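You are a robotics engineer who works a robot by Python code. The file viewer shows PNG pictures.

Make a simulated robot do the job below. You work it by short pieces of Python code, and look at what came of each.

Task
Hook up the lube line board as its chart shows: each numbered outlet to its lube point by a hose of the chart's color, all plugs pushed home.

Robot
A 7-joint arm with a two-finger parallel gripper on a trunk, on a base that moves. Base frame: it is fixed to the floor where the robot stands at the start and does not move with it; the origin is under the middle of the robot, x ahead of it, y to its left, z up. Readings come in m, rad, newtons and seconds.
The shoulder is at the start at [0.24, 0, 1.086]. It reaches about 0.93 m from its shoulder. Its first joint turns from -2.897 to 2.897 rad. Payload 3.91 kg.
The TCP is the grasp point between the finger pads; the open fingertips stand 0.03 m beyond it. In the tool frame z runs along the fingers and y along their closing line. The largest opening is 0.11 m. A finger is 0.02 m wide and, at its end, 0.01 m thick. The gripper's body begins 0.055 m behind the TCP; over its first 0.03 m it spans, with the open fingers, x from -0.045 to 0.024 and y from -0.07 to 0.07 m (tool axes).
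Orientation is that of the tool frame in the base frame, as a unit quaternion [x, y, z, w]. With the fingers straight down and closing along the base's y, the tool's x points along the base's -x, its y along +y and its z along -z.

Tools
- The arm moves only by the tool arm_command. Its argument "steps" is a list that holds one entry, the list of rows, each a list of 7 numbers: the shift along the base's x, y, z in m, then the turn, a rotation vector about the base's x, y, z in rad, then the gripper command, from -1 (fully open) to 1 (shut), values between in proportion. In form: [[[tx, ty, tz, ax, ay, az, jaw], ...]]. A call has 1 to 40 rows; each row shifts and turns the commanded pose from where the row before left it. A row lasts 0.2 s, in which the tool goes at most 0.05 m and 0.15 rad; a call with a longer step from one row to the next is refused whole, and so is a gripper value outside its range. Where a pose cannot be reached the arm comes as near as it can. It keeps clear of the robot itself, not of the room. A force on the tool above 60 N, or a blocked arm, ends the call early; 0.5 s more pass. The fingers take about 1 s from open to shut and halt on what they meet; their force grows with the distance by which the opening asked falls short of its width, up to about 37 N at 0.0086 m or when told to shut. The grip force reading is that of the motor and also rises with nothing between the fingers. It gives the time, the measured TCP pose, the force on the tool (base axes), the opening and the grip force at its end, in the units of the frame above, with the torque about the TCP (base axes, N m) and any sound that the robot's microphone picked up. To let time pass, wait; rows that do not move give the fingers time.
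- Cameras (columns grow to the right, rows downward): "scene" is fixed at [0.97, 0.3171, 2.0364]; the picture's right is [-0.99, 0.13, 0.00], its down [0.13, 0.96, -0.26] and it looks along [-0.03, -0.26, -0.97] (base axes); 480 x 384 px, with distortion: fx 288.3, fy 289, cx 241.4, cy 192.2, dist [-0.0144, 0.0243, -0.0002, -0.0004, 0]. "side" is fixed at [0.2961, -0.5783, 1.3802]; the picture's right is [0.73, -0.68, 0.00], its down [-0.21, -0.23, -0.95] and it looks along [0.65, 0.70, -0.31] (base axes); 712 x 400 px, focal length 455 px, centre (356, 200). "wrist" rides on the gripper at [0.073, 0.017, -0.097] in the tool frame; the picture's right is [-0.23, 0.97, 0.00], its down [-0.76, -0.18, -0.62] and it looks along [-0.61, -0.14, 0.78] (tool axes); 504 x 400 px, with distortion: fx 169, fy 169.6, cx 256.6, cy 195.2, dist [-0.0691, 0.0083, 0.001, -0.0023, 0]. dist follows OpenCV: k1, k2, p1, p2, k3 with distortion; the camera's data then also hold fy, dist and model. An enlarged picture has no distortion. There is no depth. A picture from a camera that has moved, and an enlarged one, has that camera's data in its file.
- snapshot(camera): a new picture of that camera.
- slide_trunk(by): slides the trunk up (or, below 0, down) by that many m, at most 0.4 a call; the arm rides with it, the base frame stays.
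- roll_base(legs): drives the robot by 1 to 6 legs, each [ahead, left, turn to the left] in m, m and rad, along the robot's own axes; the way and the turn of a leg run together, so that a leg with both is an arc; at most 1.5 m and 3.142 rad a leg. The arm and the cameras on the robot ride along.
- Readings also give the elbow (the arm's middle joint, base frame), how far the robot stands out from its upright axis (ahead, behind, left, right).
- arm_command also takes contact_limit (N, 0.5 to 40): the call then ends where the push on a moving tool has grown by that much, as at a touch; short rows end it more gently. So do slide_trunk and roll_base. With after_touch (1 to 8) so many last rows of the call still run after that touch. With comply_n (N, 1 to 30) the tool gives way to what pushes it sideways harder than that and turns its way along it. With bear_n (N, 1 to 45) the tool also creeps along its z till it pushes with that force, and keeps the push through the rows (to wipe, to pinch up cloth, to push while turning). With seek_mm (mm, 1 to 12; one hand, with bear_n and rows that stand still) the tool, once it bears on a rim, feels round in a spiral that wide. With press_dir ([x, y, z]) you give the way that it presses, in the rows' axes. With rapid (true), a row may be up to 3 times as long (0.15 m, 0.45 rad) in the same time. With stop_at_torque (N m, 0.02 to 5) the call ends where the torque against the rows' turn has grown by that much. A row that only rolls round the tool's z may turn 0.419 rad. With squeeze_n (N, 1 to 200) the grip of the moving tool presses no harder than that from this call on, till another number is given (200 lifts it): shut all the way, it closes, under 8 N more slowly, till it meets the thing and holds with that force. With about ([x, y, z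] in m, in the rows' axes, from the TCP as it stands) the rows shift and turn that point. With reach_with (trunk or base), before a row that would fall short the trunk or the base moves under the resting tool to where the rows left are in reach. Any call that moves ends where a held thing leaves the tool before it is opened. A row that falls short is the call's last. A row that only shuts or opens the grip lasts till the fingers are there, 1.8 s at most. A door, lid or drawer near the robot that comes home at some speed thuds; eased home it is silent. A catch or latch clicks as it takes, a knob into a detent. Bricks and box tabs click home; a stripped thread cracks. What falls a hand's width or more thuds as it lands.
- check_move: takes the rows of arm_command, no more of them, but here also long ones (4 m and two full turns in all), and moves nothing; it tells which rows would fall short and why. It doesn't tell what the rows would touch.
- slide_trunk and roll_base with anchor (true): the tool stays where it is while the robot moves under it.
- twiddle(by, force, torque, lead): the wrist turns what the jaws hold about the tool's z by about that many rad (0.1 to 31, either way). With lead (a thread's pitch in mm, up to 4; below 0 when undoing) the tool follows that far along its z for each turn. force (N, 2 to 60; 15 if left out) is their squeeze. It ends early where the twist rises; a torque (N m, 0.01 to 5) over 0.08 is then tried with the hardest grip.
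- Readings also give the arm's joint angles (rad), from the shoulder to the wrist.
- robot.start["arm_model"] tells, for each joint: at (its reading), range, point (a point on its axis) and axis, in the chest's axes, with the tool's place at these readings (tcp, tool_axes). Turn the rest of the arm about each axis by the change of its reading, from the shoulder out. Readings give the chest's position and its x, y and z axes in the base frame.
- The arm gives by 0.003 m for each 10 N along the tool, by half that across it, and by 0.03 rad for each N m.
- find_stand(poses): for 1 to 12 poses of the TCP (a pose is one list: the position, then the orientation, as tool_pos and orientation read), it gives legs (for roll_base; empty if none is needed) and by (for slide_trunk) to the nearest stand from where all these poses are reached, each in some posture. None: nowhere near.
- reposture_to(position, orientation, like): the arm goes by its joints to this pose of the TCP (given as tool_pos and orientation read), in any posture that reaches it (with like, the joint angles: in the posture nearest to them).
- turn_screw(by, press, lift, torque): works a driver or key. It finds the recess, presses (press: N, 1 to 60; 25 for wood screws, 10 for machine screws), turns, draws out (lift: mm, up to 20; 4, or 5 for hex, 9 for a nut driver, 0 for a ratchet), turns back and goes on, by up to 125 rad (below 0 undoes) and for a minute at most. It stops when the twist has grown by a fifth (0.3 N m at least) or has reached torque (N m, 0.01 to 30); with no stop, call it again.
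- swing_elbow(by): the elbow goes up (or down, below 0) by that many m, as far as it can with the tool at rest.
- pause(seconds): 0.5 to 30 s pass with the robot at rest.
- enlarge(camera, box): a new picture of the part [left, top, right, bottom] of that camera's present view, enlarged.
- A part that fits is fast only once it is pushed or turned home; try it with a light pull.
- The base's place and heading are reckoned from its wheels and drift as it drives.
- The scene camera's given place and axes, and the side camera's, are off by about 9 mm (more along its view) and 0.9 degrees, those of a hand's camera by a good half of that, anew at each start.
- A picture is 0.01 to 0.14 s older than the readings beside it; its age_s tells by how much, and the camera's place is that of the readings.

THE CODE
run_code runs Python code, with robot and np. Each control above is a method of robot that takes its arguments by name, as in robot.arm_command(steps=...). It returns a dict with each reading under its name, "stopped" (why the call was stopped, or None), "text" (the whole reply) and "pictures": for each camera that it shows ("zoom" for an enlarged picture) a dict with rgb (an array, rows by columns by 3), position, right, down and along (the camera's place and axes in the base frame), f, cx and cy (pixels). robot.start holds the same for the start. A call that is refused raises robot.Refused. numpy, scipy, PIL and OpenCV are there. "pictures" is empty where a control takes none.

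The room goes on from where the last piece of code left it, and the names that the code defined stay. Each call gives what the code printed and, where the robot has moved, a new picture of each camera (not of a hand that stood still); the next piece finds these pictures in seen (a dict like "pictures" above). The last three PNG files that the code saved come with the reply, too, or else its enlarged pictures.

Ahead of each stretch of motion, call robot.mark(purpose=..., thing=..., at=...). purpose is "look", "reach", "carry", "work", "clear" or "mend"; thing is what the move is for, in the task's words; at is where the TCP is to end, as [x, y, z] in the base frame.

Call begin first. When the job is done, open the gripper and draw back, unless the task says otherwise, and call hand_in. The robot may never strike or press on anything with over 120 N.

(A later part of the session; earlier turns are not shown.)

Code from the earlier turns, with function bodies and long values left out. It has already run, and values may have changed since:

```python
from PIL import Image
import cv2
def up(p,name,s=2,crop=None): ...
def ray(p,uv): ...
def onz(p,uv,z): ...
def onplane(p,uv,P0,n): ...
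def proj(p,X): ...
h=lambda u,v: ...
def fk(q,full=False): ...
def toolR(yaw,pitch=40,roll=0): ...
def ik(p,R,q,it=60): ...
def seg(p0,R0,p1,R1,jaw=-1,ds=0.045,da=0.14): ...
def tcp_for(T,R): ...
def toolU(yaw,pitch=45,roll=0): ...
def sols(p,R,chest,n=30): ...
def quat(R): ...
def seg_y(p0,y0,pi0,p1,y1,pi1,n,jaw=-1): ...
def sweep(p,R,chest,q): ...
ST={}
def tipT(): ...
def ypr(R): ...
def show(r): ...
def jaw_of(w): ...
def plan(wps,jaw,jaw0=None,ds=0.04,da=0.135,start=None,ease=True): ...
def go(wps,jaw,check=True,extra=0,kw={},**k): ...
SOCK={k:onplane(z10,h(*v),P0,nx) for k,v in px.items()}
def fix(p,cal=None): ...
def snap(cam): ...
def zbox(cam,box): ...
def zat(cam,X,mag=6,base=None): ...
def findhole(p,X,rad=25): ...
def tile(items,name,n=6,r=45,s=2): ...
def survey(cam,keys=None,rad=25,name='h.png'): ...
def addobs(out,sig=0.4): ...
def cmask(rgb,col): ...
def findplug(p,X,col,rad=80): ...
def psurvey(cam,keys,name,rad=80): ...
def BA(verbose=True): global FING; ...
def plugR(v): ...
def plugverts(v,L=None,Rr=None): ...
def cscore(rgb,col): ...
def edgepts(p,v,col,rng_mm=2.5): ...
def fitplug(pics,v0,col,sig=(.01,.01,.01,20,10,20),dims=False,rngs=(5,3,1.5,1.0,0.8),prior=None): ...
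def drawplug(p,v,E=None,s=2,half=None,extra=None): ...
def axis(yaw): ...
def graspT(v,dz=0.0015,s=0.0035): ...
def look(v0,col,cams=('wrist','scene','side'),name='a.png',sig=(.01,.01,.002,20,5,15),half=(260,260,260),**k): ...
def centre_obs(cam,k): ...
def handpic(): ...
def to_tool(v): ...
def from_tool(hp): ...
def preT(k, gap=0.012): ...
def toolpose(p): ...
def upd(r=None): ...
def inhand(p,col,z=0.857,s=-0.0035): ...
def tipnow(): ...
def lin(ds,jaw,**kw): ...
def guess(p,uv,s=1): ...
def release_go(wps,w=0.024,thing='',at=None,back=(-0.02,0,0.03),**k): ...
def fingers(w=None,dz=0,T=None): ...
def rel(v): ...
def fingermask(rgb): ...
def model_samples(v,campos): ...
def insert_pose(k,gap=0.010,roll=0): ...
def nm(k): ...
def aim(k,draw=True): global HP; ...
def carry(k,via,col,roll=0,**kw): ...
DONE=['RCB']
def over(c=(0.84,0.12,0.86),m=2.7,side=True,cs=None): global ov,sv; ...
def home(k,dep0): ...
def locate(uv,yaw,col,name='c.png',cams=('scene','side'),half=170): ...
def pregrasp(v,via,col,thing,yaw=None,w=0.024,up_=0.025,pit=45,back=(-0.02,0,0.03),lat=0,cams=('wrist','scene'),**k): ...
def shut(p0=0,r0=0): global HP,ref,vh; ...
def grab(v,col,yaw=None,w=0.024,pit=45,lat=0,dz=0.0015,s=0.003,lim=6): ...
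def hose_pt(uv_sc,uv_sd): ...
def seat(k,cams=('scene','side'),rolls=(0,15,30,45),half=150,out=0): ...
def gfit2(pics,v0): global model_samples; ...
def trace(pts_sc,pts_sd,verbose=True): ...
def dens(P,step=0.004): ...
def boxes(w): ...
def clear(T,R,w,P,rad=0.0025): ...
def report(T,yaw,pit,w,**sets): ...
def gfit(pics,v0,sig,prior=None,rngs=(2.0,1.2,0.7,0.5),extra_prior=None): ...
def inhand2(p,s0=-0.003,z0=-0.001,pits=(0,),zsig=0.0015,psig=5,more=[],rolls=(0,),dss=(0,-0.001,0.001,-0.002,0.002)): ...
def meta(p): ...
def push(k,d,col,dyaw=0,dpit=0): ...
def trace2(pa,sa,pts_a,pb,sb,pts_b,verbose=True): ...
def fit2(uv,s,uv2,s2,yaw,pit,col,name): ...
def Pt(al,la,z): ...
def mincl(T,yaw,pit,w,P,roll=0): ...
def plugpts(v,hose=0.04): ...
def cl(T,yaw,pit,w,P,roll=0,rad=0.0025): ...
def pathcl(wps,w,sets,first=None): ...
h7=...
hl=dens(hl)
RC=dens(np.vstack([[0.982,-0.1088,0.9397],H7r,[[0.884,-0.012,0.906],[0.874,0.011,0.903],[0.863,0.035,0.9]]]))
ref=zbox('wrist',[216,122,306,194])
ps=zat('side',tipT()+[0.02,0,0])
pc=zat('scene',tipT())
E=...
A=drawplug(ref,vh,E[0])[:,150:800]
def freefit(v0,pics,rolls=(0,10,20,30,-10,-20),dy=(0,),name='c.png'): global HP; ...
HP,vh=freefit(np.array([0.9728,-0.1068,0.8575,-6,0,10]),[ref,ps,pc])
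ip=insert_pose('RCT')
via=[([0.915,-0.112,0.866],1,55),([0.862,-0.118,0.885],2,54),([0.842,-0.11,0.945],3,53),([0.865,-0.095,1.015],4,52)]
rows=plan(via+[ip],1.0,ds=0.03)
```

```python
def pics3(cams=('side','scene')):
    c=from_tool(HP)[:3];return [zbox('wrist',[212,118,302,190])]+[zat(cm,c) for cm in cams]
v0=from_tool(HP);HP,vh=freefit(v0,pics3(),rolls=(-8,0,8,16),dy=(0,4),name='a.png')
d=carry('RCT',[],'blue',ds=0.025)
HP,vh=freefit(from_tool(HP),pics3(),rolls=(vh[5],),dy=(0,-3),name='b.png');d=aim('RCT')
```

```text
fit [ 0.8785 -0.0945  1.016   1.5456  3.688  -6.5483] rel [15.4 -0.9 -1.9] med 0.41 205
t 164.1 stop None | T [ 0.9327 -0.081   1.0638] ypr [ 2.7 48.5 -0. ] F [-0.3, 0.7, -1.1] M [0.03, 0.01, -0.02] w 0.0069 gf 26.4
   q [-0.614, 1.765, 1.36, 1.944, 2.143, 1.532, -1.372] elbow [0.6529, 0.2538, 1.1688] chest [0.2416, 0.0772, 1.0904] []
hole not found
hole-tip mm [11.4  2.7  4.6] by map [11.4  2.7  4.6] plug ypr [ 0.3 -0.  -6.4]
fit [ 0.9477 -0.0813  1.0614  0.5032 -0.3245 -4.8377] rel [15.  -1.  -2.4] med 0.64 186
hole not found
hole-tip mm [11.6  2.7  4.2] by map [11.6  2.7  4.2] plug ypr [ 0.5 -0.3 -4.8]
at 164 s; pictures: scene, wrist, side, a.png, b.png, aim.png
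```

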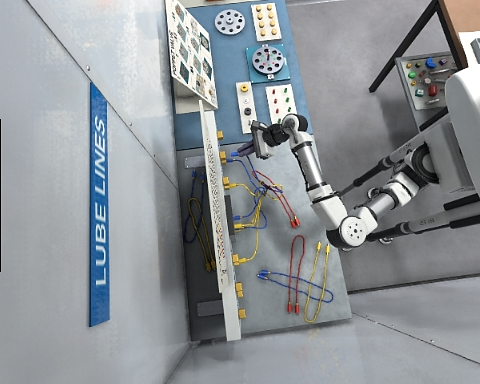

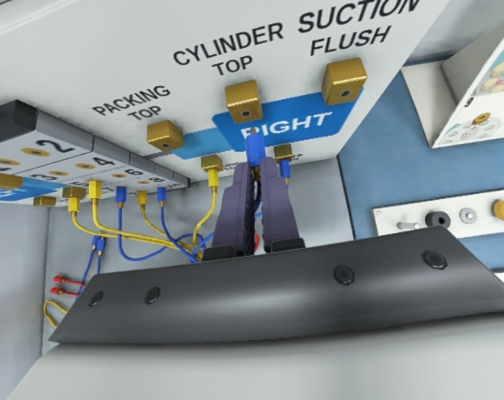

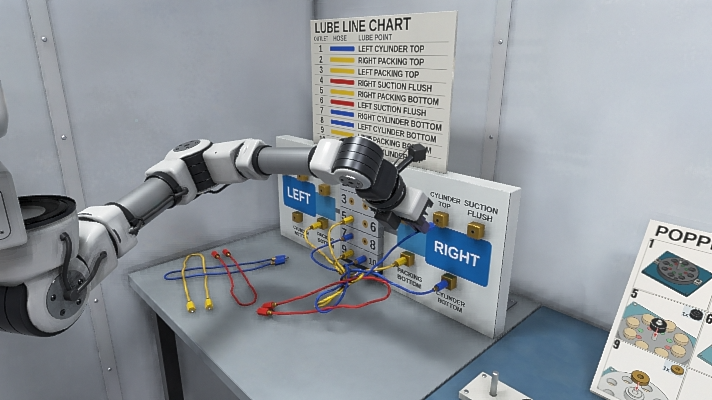

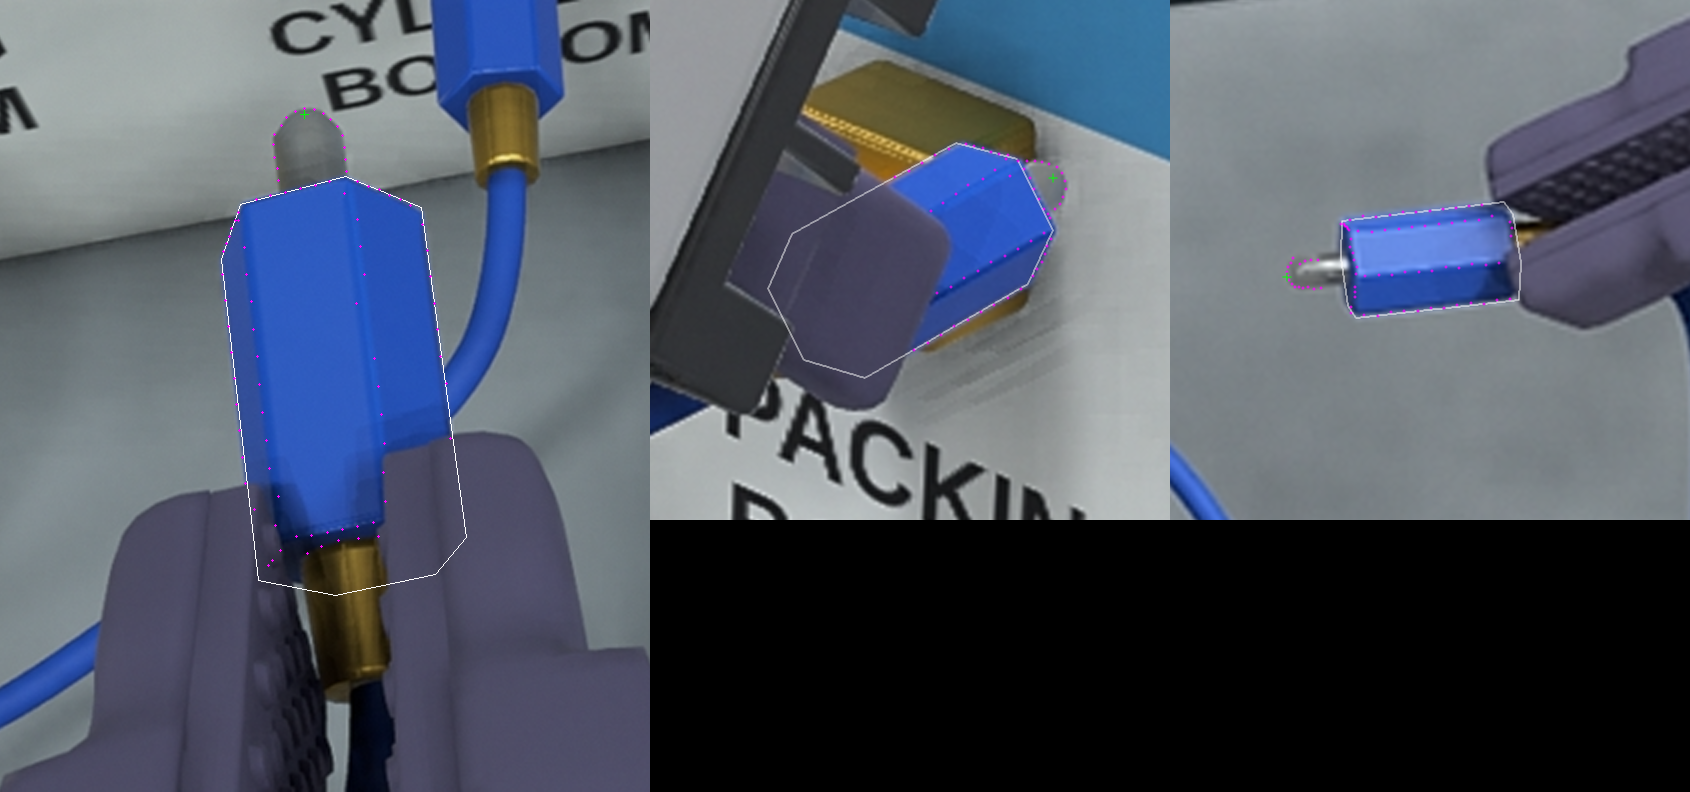

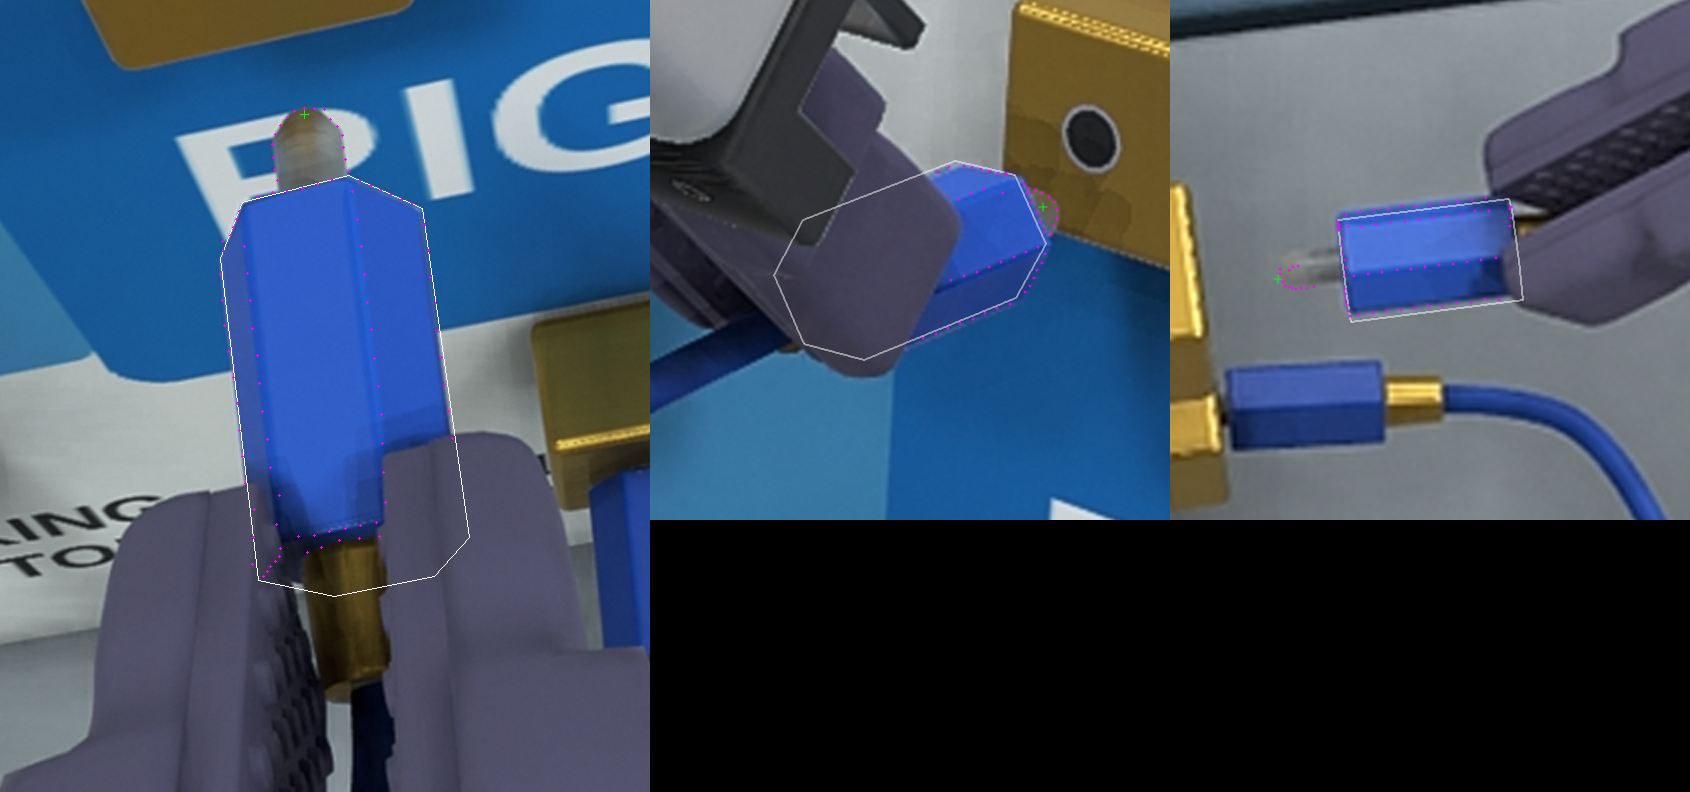

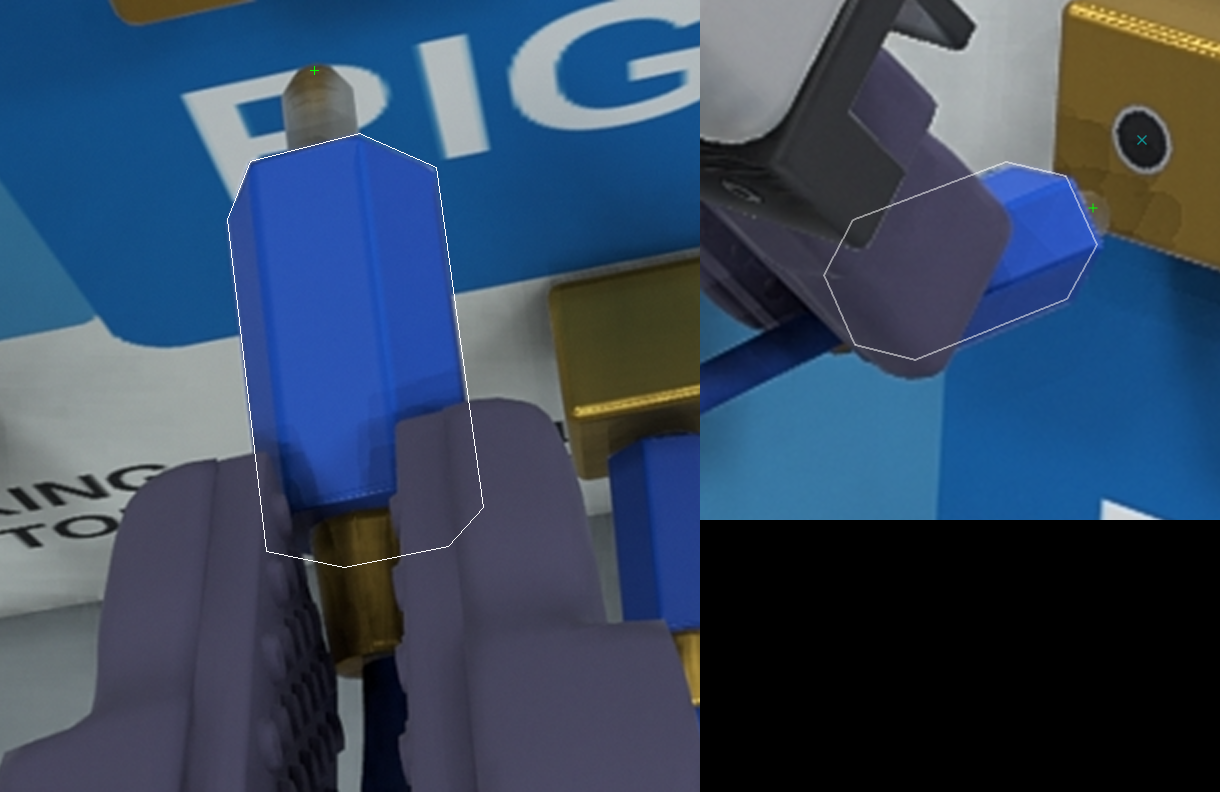

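```python
def aim2(k):
    p=zat('wrist',SOCK[k]);b=findhole(p,SOCK[k],35);tip=tipnow()
    if not b: print('no hole');return SOCK[k]-tip
    o,dr=ray(fix(p),b[1]);X=o+dr*((SOCK[k]-o)@dr)/(dr@dr)
    print('hole-tip: wrist',((X-tip)*1000).round(1),'map',((SOCK[k]-tip)*1000).round(1));return X-tip
d=aim2('RCT')
if np.linalg.norm(d-(SOCK['RCT']-tipnow()))<0.003:
    ok=push('RCT',d+[0,0,0.0004],'blue');print(ok,DONE)
over((0.86,0.05,0.92),2.9)
```

```text
hole-tip: wrist [11.4  3.5  4.1] map [11.6  2.7  4.2]
t 165.4 stop None | T [ 0.9497 -0.0767  1.0689] ypr [ 2.5 48.3 -0.1] F [-6.6, -0.2, -1.5] M [-0.05, 0.22, -0.11] w 0.007 gf 26.3
   q [-0.611, 1.765, 1.358, 1.89, 2.135, 1.504, -1.326] elbow [0.648, 0.2514, 1.1656] chest [0.2436, 0.0775, 1.091] []
   depth 5.6
t 166.6 stop None | T [ 0.954  -0.0791  1.07  ] ypr [ 2.5 47.7 -0. ] F [-18.0, -1.1, -3.4] M [-0.05, 0.49, -0.03] w 0.0069 gf 25.8
   q [-0.6, 1.765, 1.358, 1.861, 2.126, 1.497, -1.306] elbow [0.6525, 0.247, 1.1696] chest [0.2413, 0.0759, 1.0921] [('heard', 'snap')]
   >> heard: snap
   depth 9.9 snap True
t 167.4 stop None | T [ 0.955  -0.0773  1.0683] ypr [ 2.4 48.6 -0.2] F [3.7, -2.7, -1.9] M [-0.04, -0.02, -0.22] w 0.007 gf 26.2
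   q [-0.611, 1.763, 1.36, 1.881, 2.145, 1.494, -1.319] elbow [0.6509, 0.2481, 1.1652] chest [0.2442, 0.0761, 1.0907] []
   pull 3.7 depth 10.9
True ['RCB', 'LPB', '9', '7', 'RPB', '5', '10', 'RCT']
at 167 s; pictures: scene, wrist, side, in.png, a.png, b.png
```

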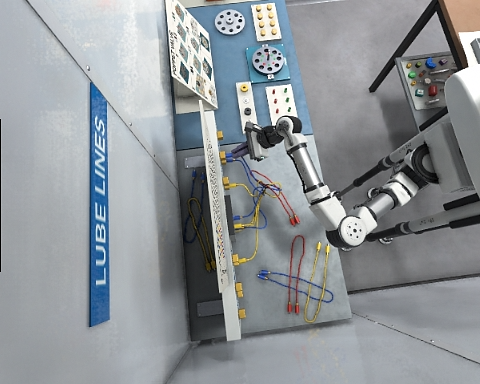

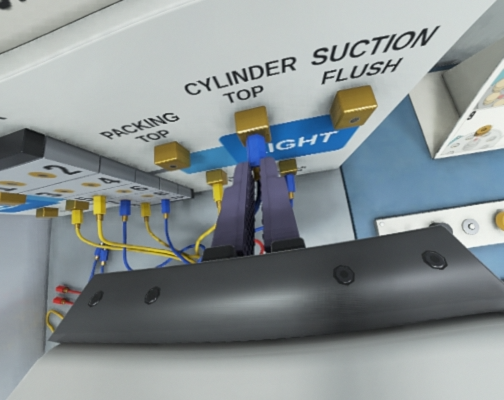

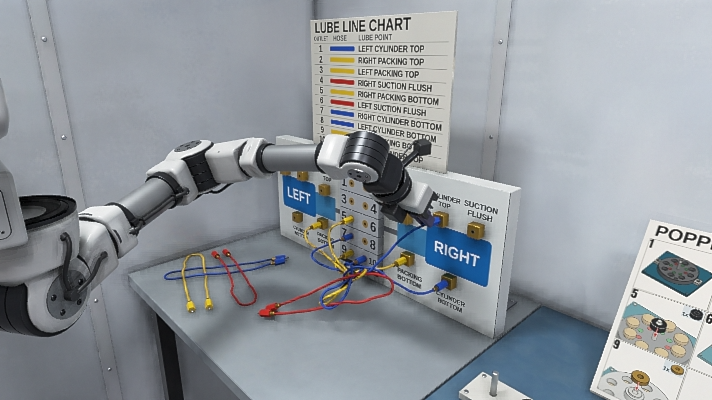

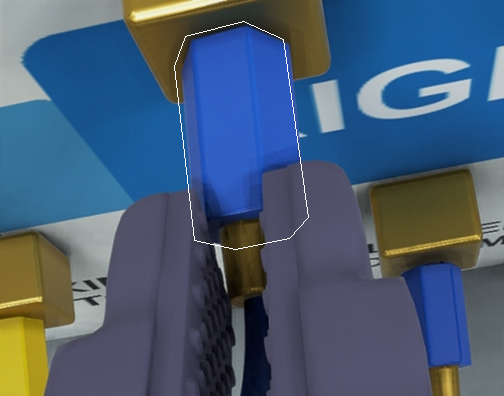

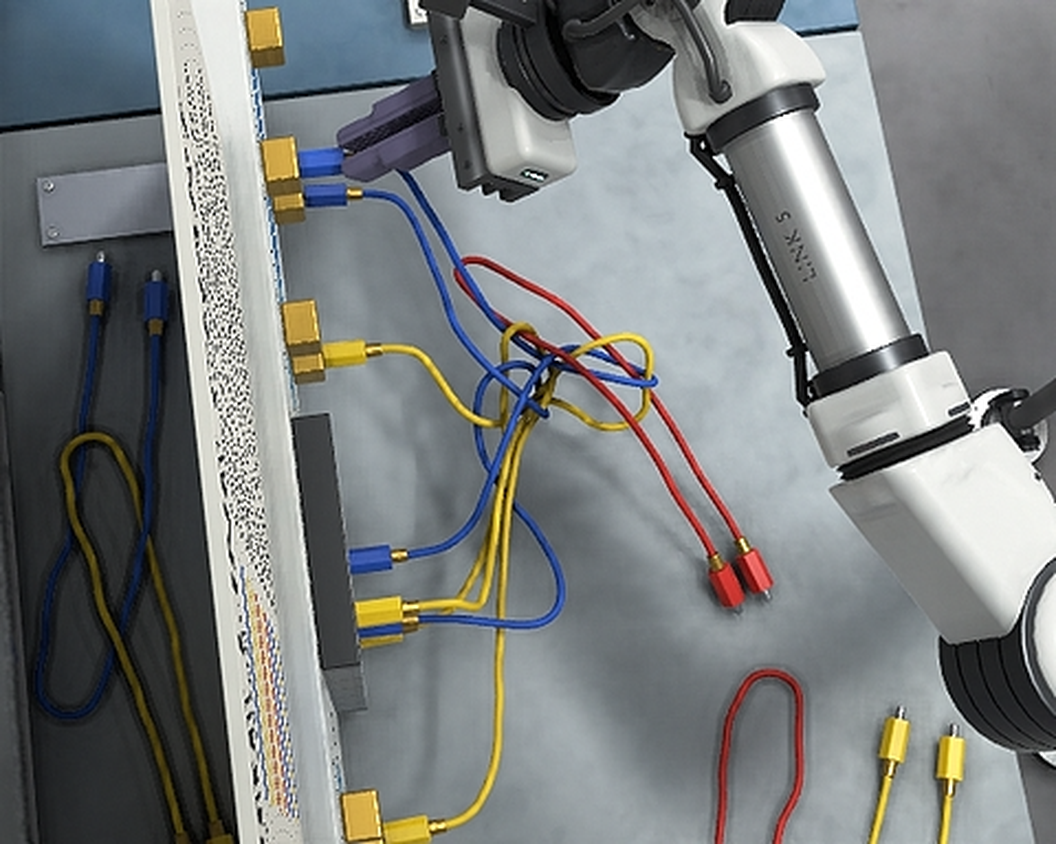

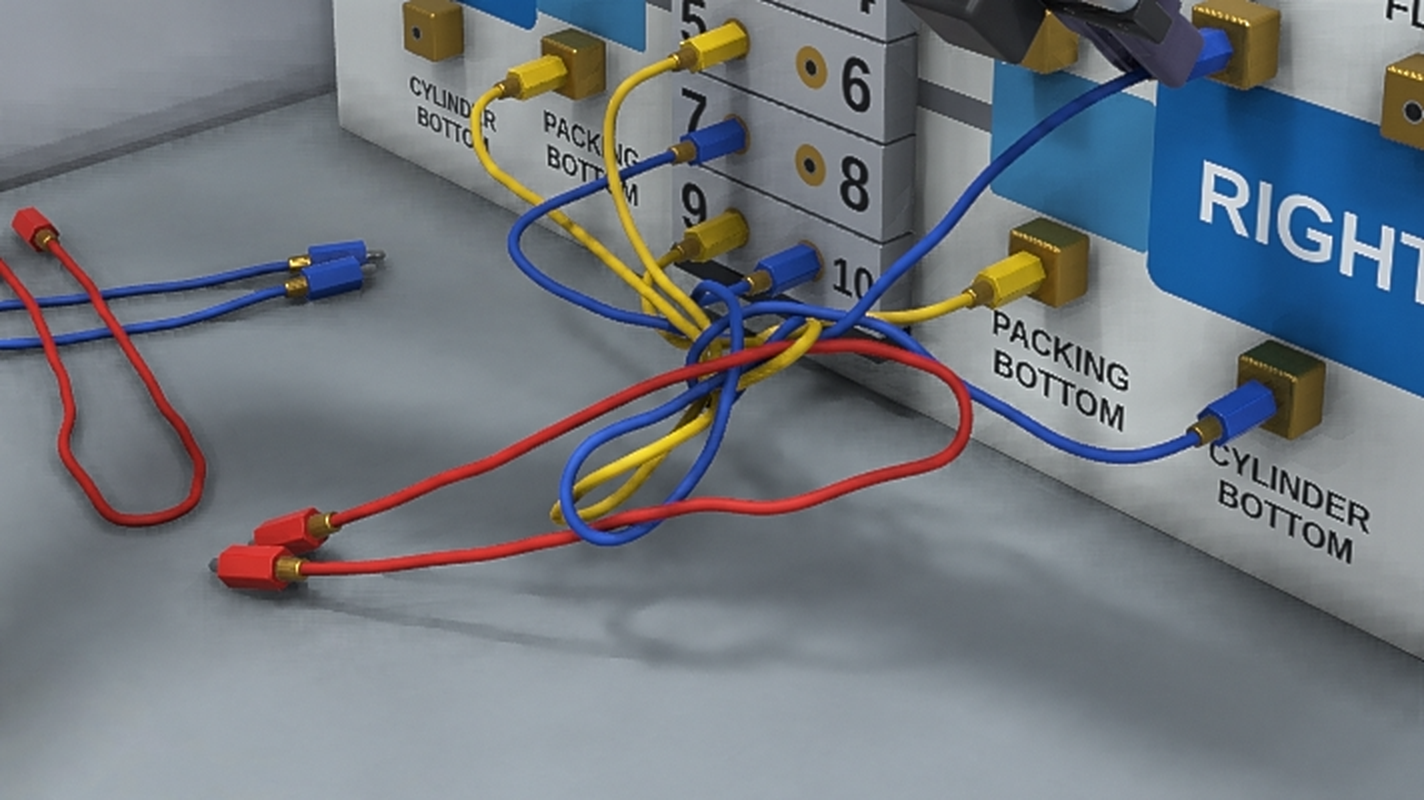

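```python
ims=[]
for k in('RCB','RPB','10','LPB'):
    vv,im=seat(k);ims.append(im)
    if k=='RCB':vR=vv
Image.fromarray(np.vstack([np.hstack(ims[:2]),np.hstack(ims[2:])])).save('c.png')
p=zat('side',np.array([0.87,0.02,0.94]),6);up(p,'a.png',2.2)
p2=zat('scene',np.array([0.88,0.02,0.94]),6);up(p2,'b.png',2.4)
```

```text
RCB front-hole mm [-0.8  0.9 -0.8] ypr [ 0.4  0.1 10.2] med 0.39 143
RPB front-hole mm [-0.   0.1  0.1] ypr [ 0.4  1.6 63.6] med 0.09 160
10 front-hole mm [ 0.2  0.2 -0. ] ypr [0.3 0.7 0.1] med 0.36 170
LPB front-hole mm [ 0.2  0.1 -0.3] ypr [ 4.1  1.5 -3.8] med 0.41 150
at 167 s; pictures: c.png, a.png, b.png
```

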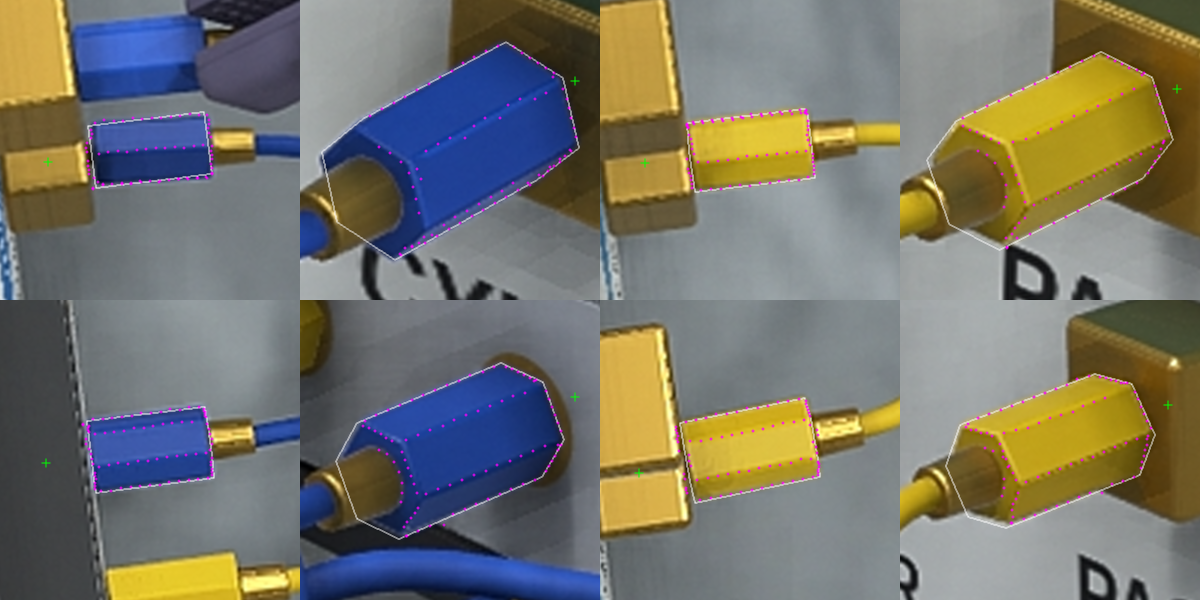

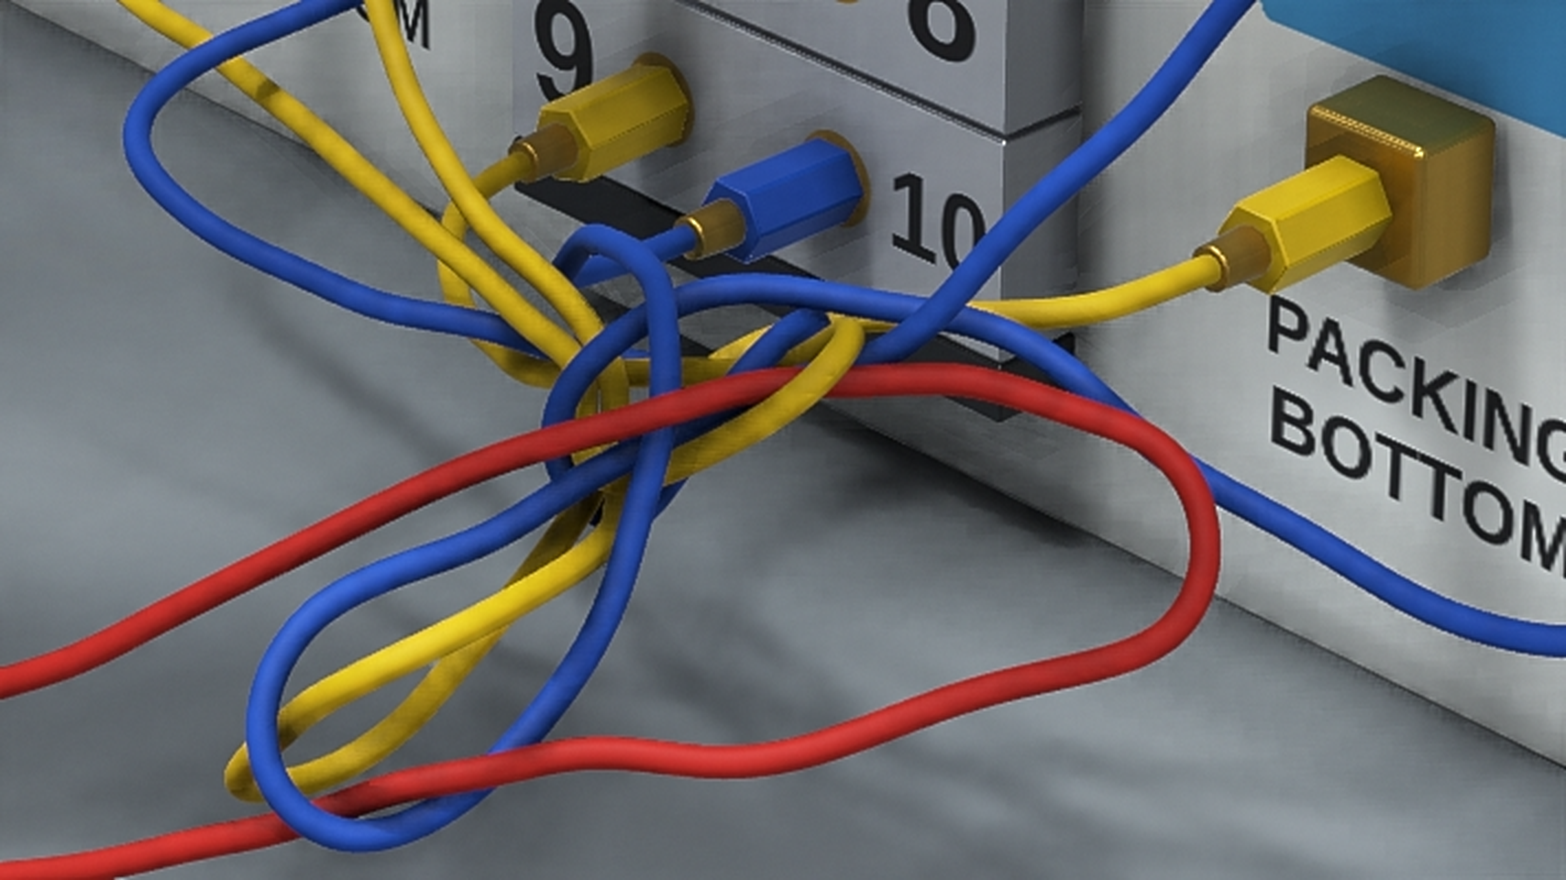

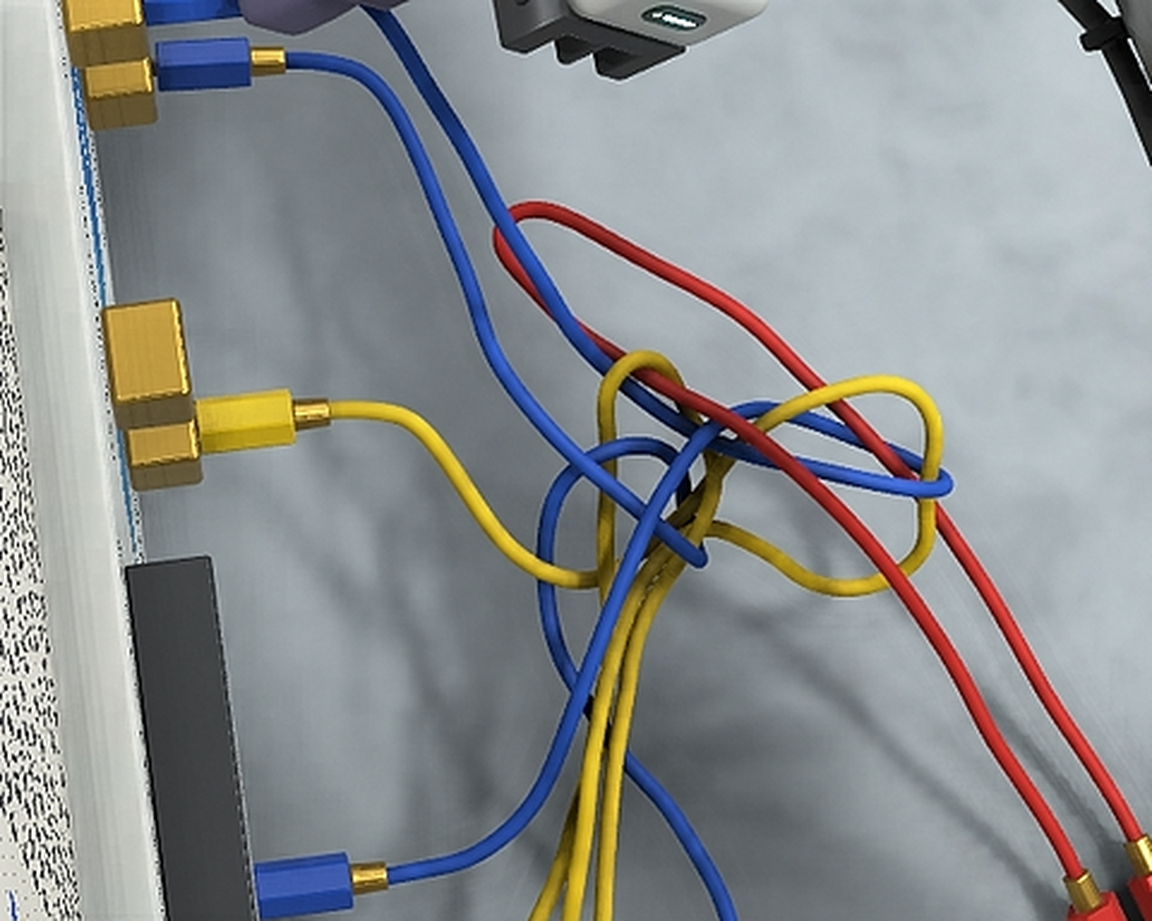

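```python
over((0.77,0.36,0.86),3.6)
```

```text
at 167 s; pictures: a.png, b.png
```

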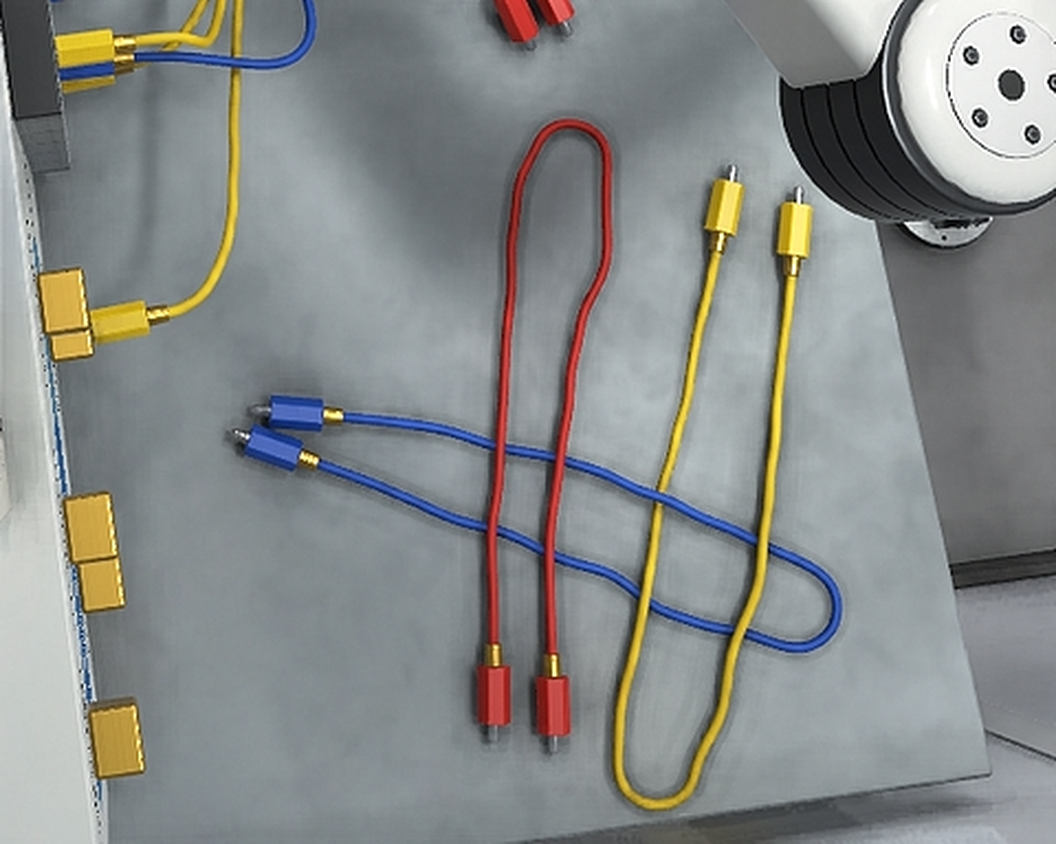

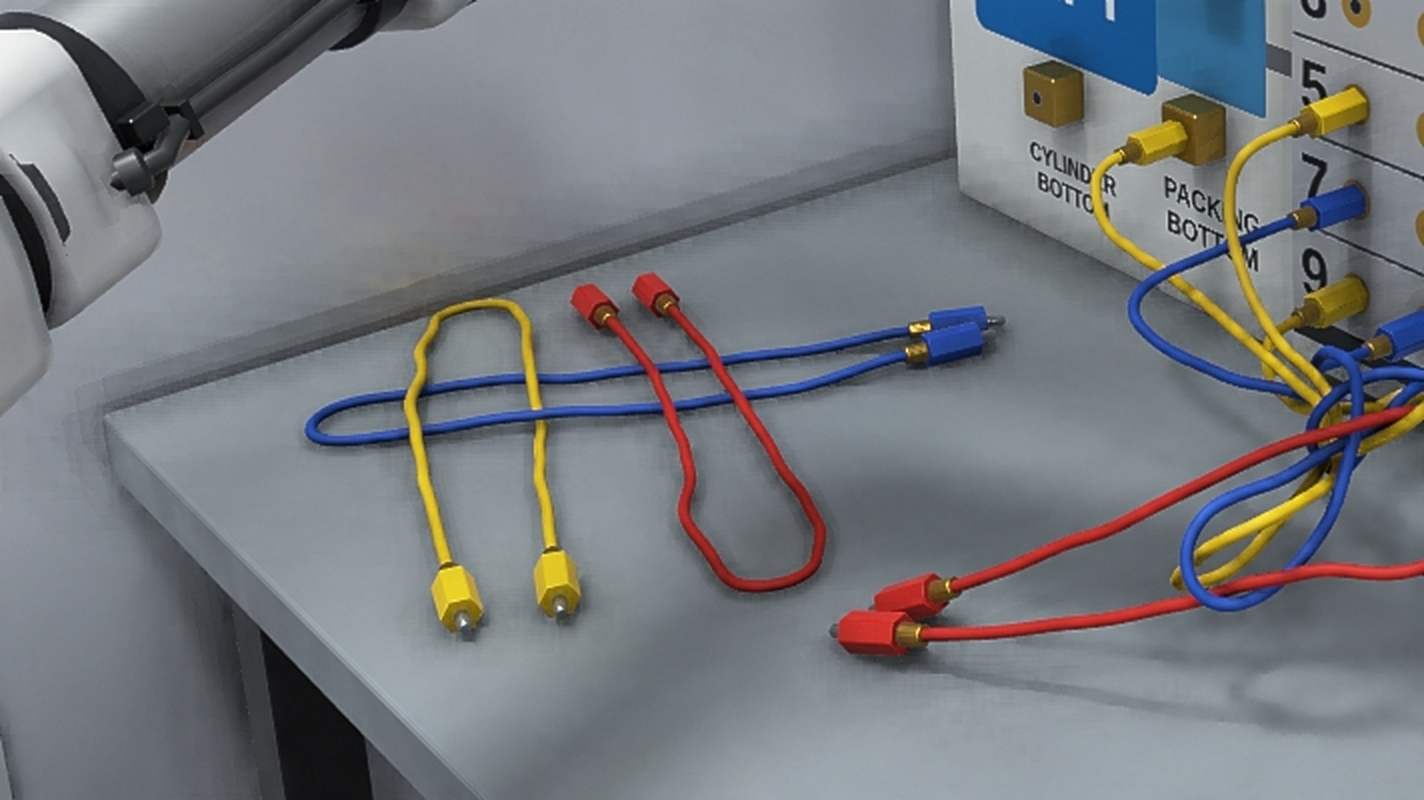

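```python
B1=locate((297,412),-8,'b',name='a.png');B2=locate((272,448),-28,'b',name='b.png')
PB1,PB2=plugpts(B1),plugpts(B2)
for pit in(40,45,50,55):
  for s in(-0.006,-0.004,-0.002,0):
    best=None
    for dy in(-6,-3,0,3):
      for lat in(-0.003,-0.002,-0.001,0):
        yaw=B1[3]+dy;T=np.r_[B1[:2],0.8585]+axis(yaw)*s+axis(yaw+90)*lat
        a,b=cl(T,yaw,pit,0.022,PB1,rad=0),cl(T,yaw,pit,0.022,PB2,rad=0);sc=min(a[0],b[0])
        if best is None or sc>best[0]:best=(sc,dy,lat,round(1000*float(a[0]),1),round(1000*float(b[0]),1))
    print(pit,s,best[1:])
fa,fb=p2,p
hb10=trace2(fa,2.4,[(390,877),(470,855),(530,800),(575,710),(620,590),(665,490),(710,430),(760,408)],fb,2.2,[(690,238),(640,255),(590,275),(560,275),(570,245),(595,232),(630,245),(660,285),(667,370),(655,470),(630,560)])
hrc=trace2(fa,2.4,[(490,340),(520,405),(570,455),(630,505),(690,550)],fb,2.2,[(1120,400),(1050,345),(960,315),(860,297),(780,287),(690,300),(610,340),(565,390),(555,430)])
hrt=trace2(fa,2.4,[(380,20),(430,100),(490,200),(540,290),(590,350)],fb,2.2,[(1240,5),(1190,65),(1130,130),(1050,190),(990,255),(940,315),(880,350)])
```

```text
plug [  0.8833   0.3419   0.8569 -11.7671  -0.6288  -9.2957] sd [0.0001 0.0001 0.0001 0.7232 0.7426 2.5694] rms 0.52 [63, 37]
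plug [  0.8969   0.3569   0.857  -26.7137   0.308  -12.42  ] sd [0.0001 0.0001 0.0001 0.7015 0.7202 2.6886] rms 0.61 [59, 33]
40 -0.006 (0, -0.003, 0.1, -0.4)
40 -0.004 (0, -0.003, 0.1, -0.4)
40 -0.002 (3, -0.003, -0.4, -1.2)
40 0 (3, -0.001, 1.6, -2.4)
45 -0.006 (0, -0.003, 0.1, -0.1)
45 -0.004 (0, -0.003, 0.1, -0.4)
45 -0.002 (3, -0.003, -0.6, -1.2)
45 0 (3, -0.001, 1.6, -2.7)
50 -0.006 (0, -0.003, 0.1, -0.1)
50 -0.004 (0, -0.003, 0.1, -0.6)
50 -0.002 (3, -0.003, -0.6, -1.3)
50 0 (3, -0.001, 1.4, -2.9)
55 -0.006 (0, -0.003, 0.1, -0.1)
55 -0.004 (3, -0.003, -0.6, 0.1)
55 -0.002 (3, -0.003, -0.6, -1.4)
55 0 (3, -0.001, 1.4, -3.1)
   (390, 877) [0.944 0.124 0.912] [0.0, 0.0]
   (470, 855) [0.921 0.121 0.914] [0.0001, 0.0001]
   (530, 800) [0.904 0.109 0.924] [0.0, 0.0]
   (575, 710) [0.889 0.088 0.936] [0.0001, 0.0001]
   (620, 590) [0.874 0.061 0.954] [0.0001, 0.0001]
   (665, 490) [0.86  0.039 0.969] [0.0, 0.0]
   (710, 430) [0.846 0.026 0.976] [0.0, 0.0]
   (760, 408) [0.833 0.023 0.98 ] [0.0, 0.0]
   (490, 340) [ 0.9   -0.012  0.955] [0.0001, 0.0001]
   (520, 405) [0.894 0.008 0.958] [0.0001, 0.0001]
   (570, 455) [0.883 0.024 0.959] [0.0001, 0.0001]
   (630, 505) [0.869 0.039 0.958] [0.0001, 0.0001]
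   (690, 550) [0.853 0.05  0.944] [0.0, 0.0]
   (380, 20) [ 0.908 -0.063  1.033] [0.0198, 0.0198]
   (430, 100) [ 0.906 -0.05   1.027] [0.0085, 0.0085]
   (490, 200) [ 0.899 -0.033  1.01 ] [0.0001, 0.0001]
   (540, 290) [ 0.887 -0.015  0.986] [0.0001, 0.0001]
   (590, 350) [ 0.874 -0.003  0.966] [0.0, 0.0]
at 167 s; pictures: a.png, b.png
```

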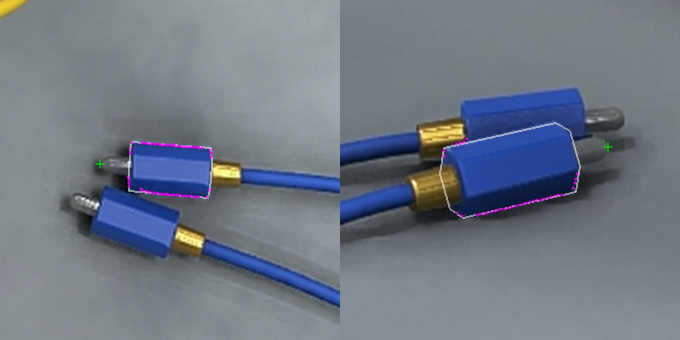

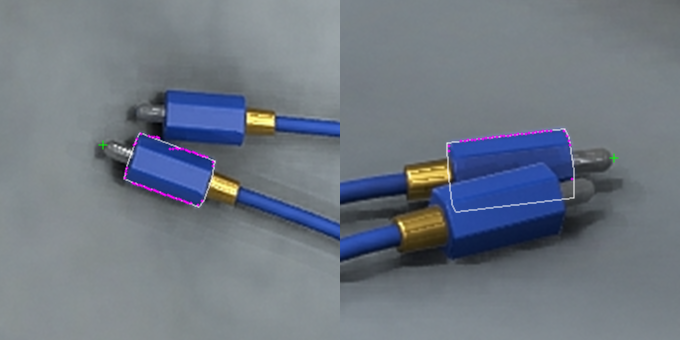

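```python
hb10=dens(hb10);hrc=dens(hrc);hrt=dens(np.vstack([[0.947,-0.078,1.065],[0.925,-0.07,1.055],[0.91,-0.052,1.032],hrt[2:]]))
yawB=B1[3];TB=np.r_[B1[:2],0.8585]+axis(yawB)*-0.003+axis(yawB+90)*-0.0018
zB=toolU(yawB,47)[:,2];back=np.array([-0.022,0,0.028])
wps=[([0.87,0.04,1.09],-2,47),([0.825,0.25,1.01],-8,47),(TB-zB*0.07+[0,-0.004,0.008],yawB,47),(TB-zB*0.03,yawB,47)]
pathcl(wps,0.022,dict(hrt=hrt,hb10=hb10,h7=h7,hl=hl),first=back)
r=release_go(wps,0.022,'blue hose plug for outlet 8',at=tcp_for(TB,toolU(yawB,47)),back=back)
if r:
    B1,_=look(B1,'b',cams=('wrist','scene'),name='a.png',sig=(.004,.004,.0007,8,3,12),rngs=(2,1.5,1,.8))
    B2,_=look(B2,'b',cams=('wrist','scene'),name='b.png',sig=(.004,.004,.0007,8,3,12),rngs=(2,1.5,1,.8))
```

```text
hrt 7.2 tipL [ 0.955 -0.077  1.068  2.362 48.635 -0.219]
hb10 101.6 tipR [ 0.862  0.067  1.086 -2.838 47.     0.   ]
h7 98.5 tipR [ 0.826  0.231  1.021 -7.375 47.     0.   ]
hl 93.0 tipR [ 0.826  0.302  0.975 -9.949 47.     0.   ]
opened 0.022
t 173.0 stop None | T [0.8565 0.3464 0.8777] ypr [-11.   47.1   0.6] F [-0.4, -0.7, -0.1] M [-0.01, 0.03, 0.0] w 0.022 gf 0.1
   q [-1.689, 1.159, 1.431, 1.957, 1.916, 1.023, 0.01] elbow [0.3365, 0.4112, 0.9514] chest [0.2433, 0.0769, 1.0908] []
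plug [  0.8834   0.3428   0.8584 -11.0576  -3.0698  -1.4081] sd [0.0001 0.     0.0003 0.2198 0.8238 0.9758] rms 1.3 [62, 60]
plug [  0.8961   0.3573   0.8606 -22.437  -10.8885  -8.1416] sd [0.0002 0.0001 0.0003 0.5805 1.0753 1.1063] rms 1.74 [60, 59]
at 173 s; pictures: scene, wrist, side, a.png, b.png
```

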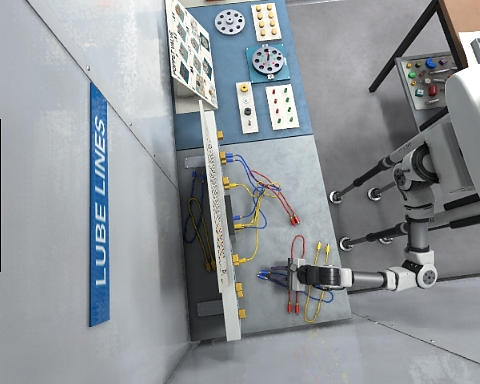

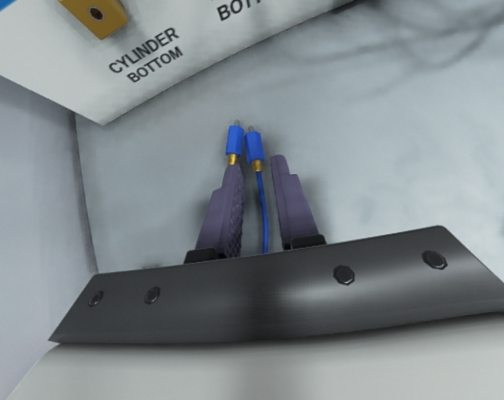

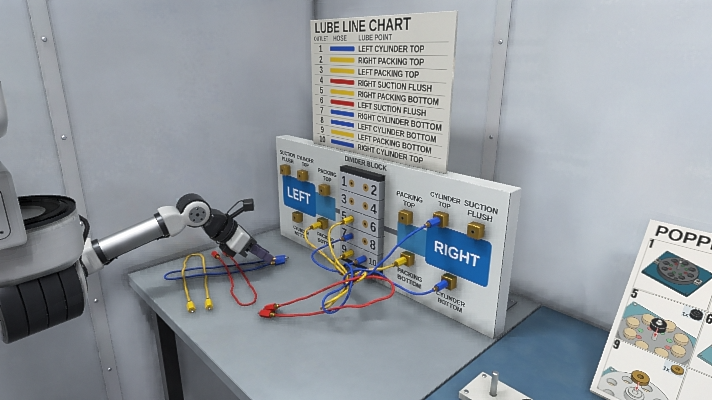

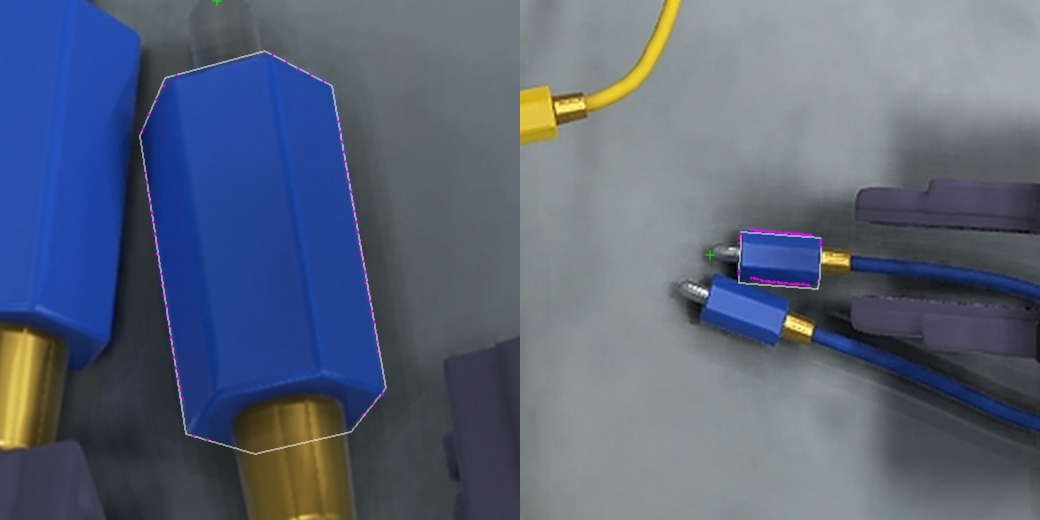

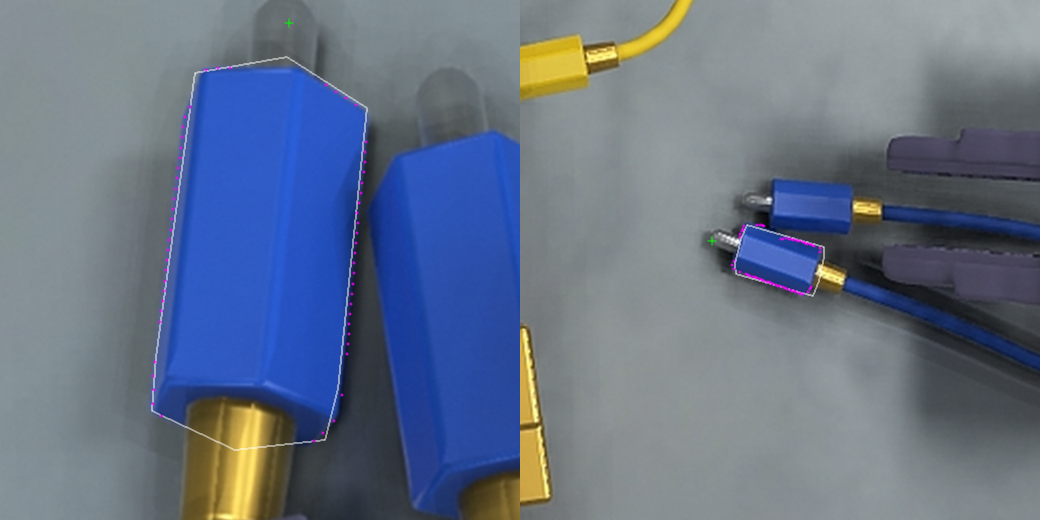

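```python
ok=grab(np.r_[B1[:3],B1[3],0,B1[5]],'b',w=0.022,pit=47,lat=-0.0016,s=-0.002,dz=0.0012,lim=5);print(ok)
up(zbox('wrist',[196,110,316,206]),'a.png',1.5)
```

```text
t 174.7 stop None | T [0.8802 0.341  0.8609] ypr [-11.1  47.    0. ] F [0.1, 0.7, 4.7] M [0.05, -0.15, 0.05] w 0.022 gf 0.0
   q [-1.625, 1.147, 1.44, 1.892, 1.939, 0.997, 0.005] elbow [0.3558, 0.4073, 0.95] chest [0.2429, 0.0767, 1.091] []
t 175.5 stop None | T [0.8793 0.3404 0.8619] ypr [-11.   46.8  -0. ] F [-0.5, 0.2, 4.7] M [0.04, -0.01, 0.0] w 0.0145 gf 36.8
   q [-1.623, 1.15, 1.44, 1.892, 1.941, 1.0, 0.002] elbow [0.3619, 0.413, 0.9484] chest [0.2431, 0.0768, 1.0909] []
in hand c [-0.4  0.4 -1.8] tip [22.6  0.4 -2.9] ypr [-0.  -2.7 13.2] med 0.61 51
in hand c [-5.3  0.2 -0.3] tip [17.6  0.2 -1.5] ypr [ 0.  -3.1 10. ] med 0.46 48
True
at 176 s; pictures: scene, wrist, side, c.png, a.png
```

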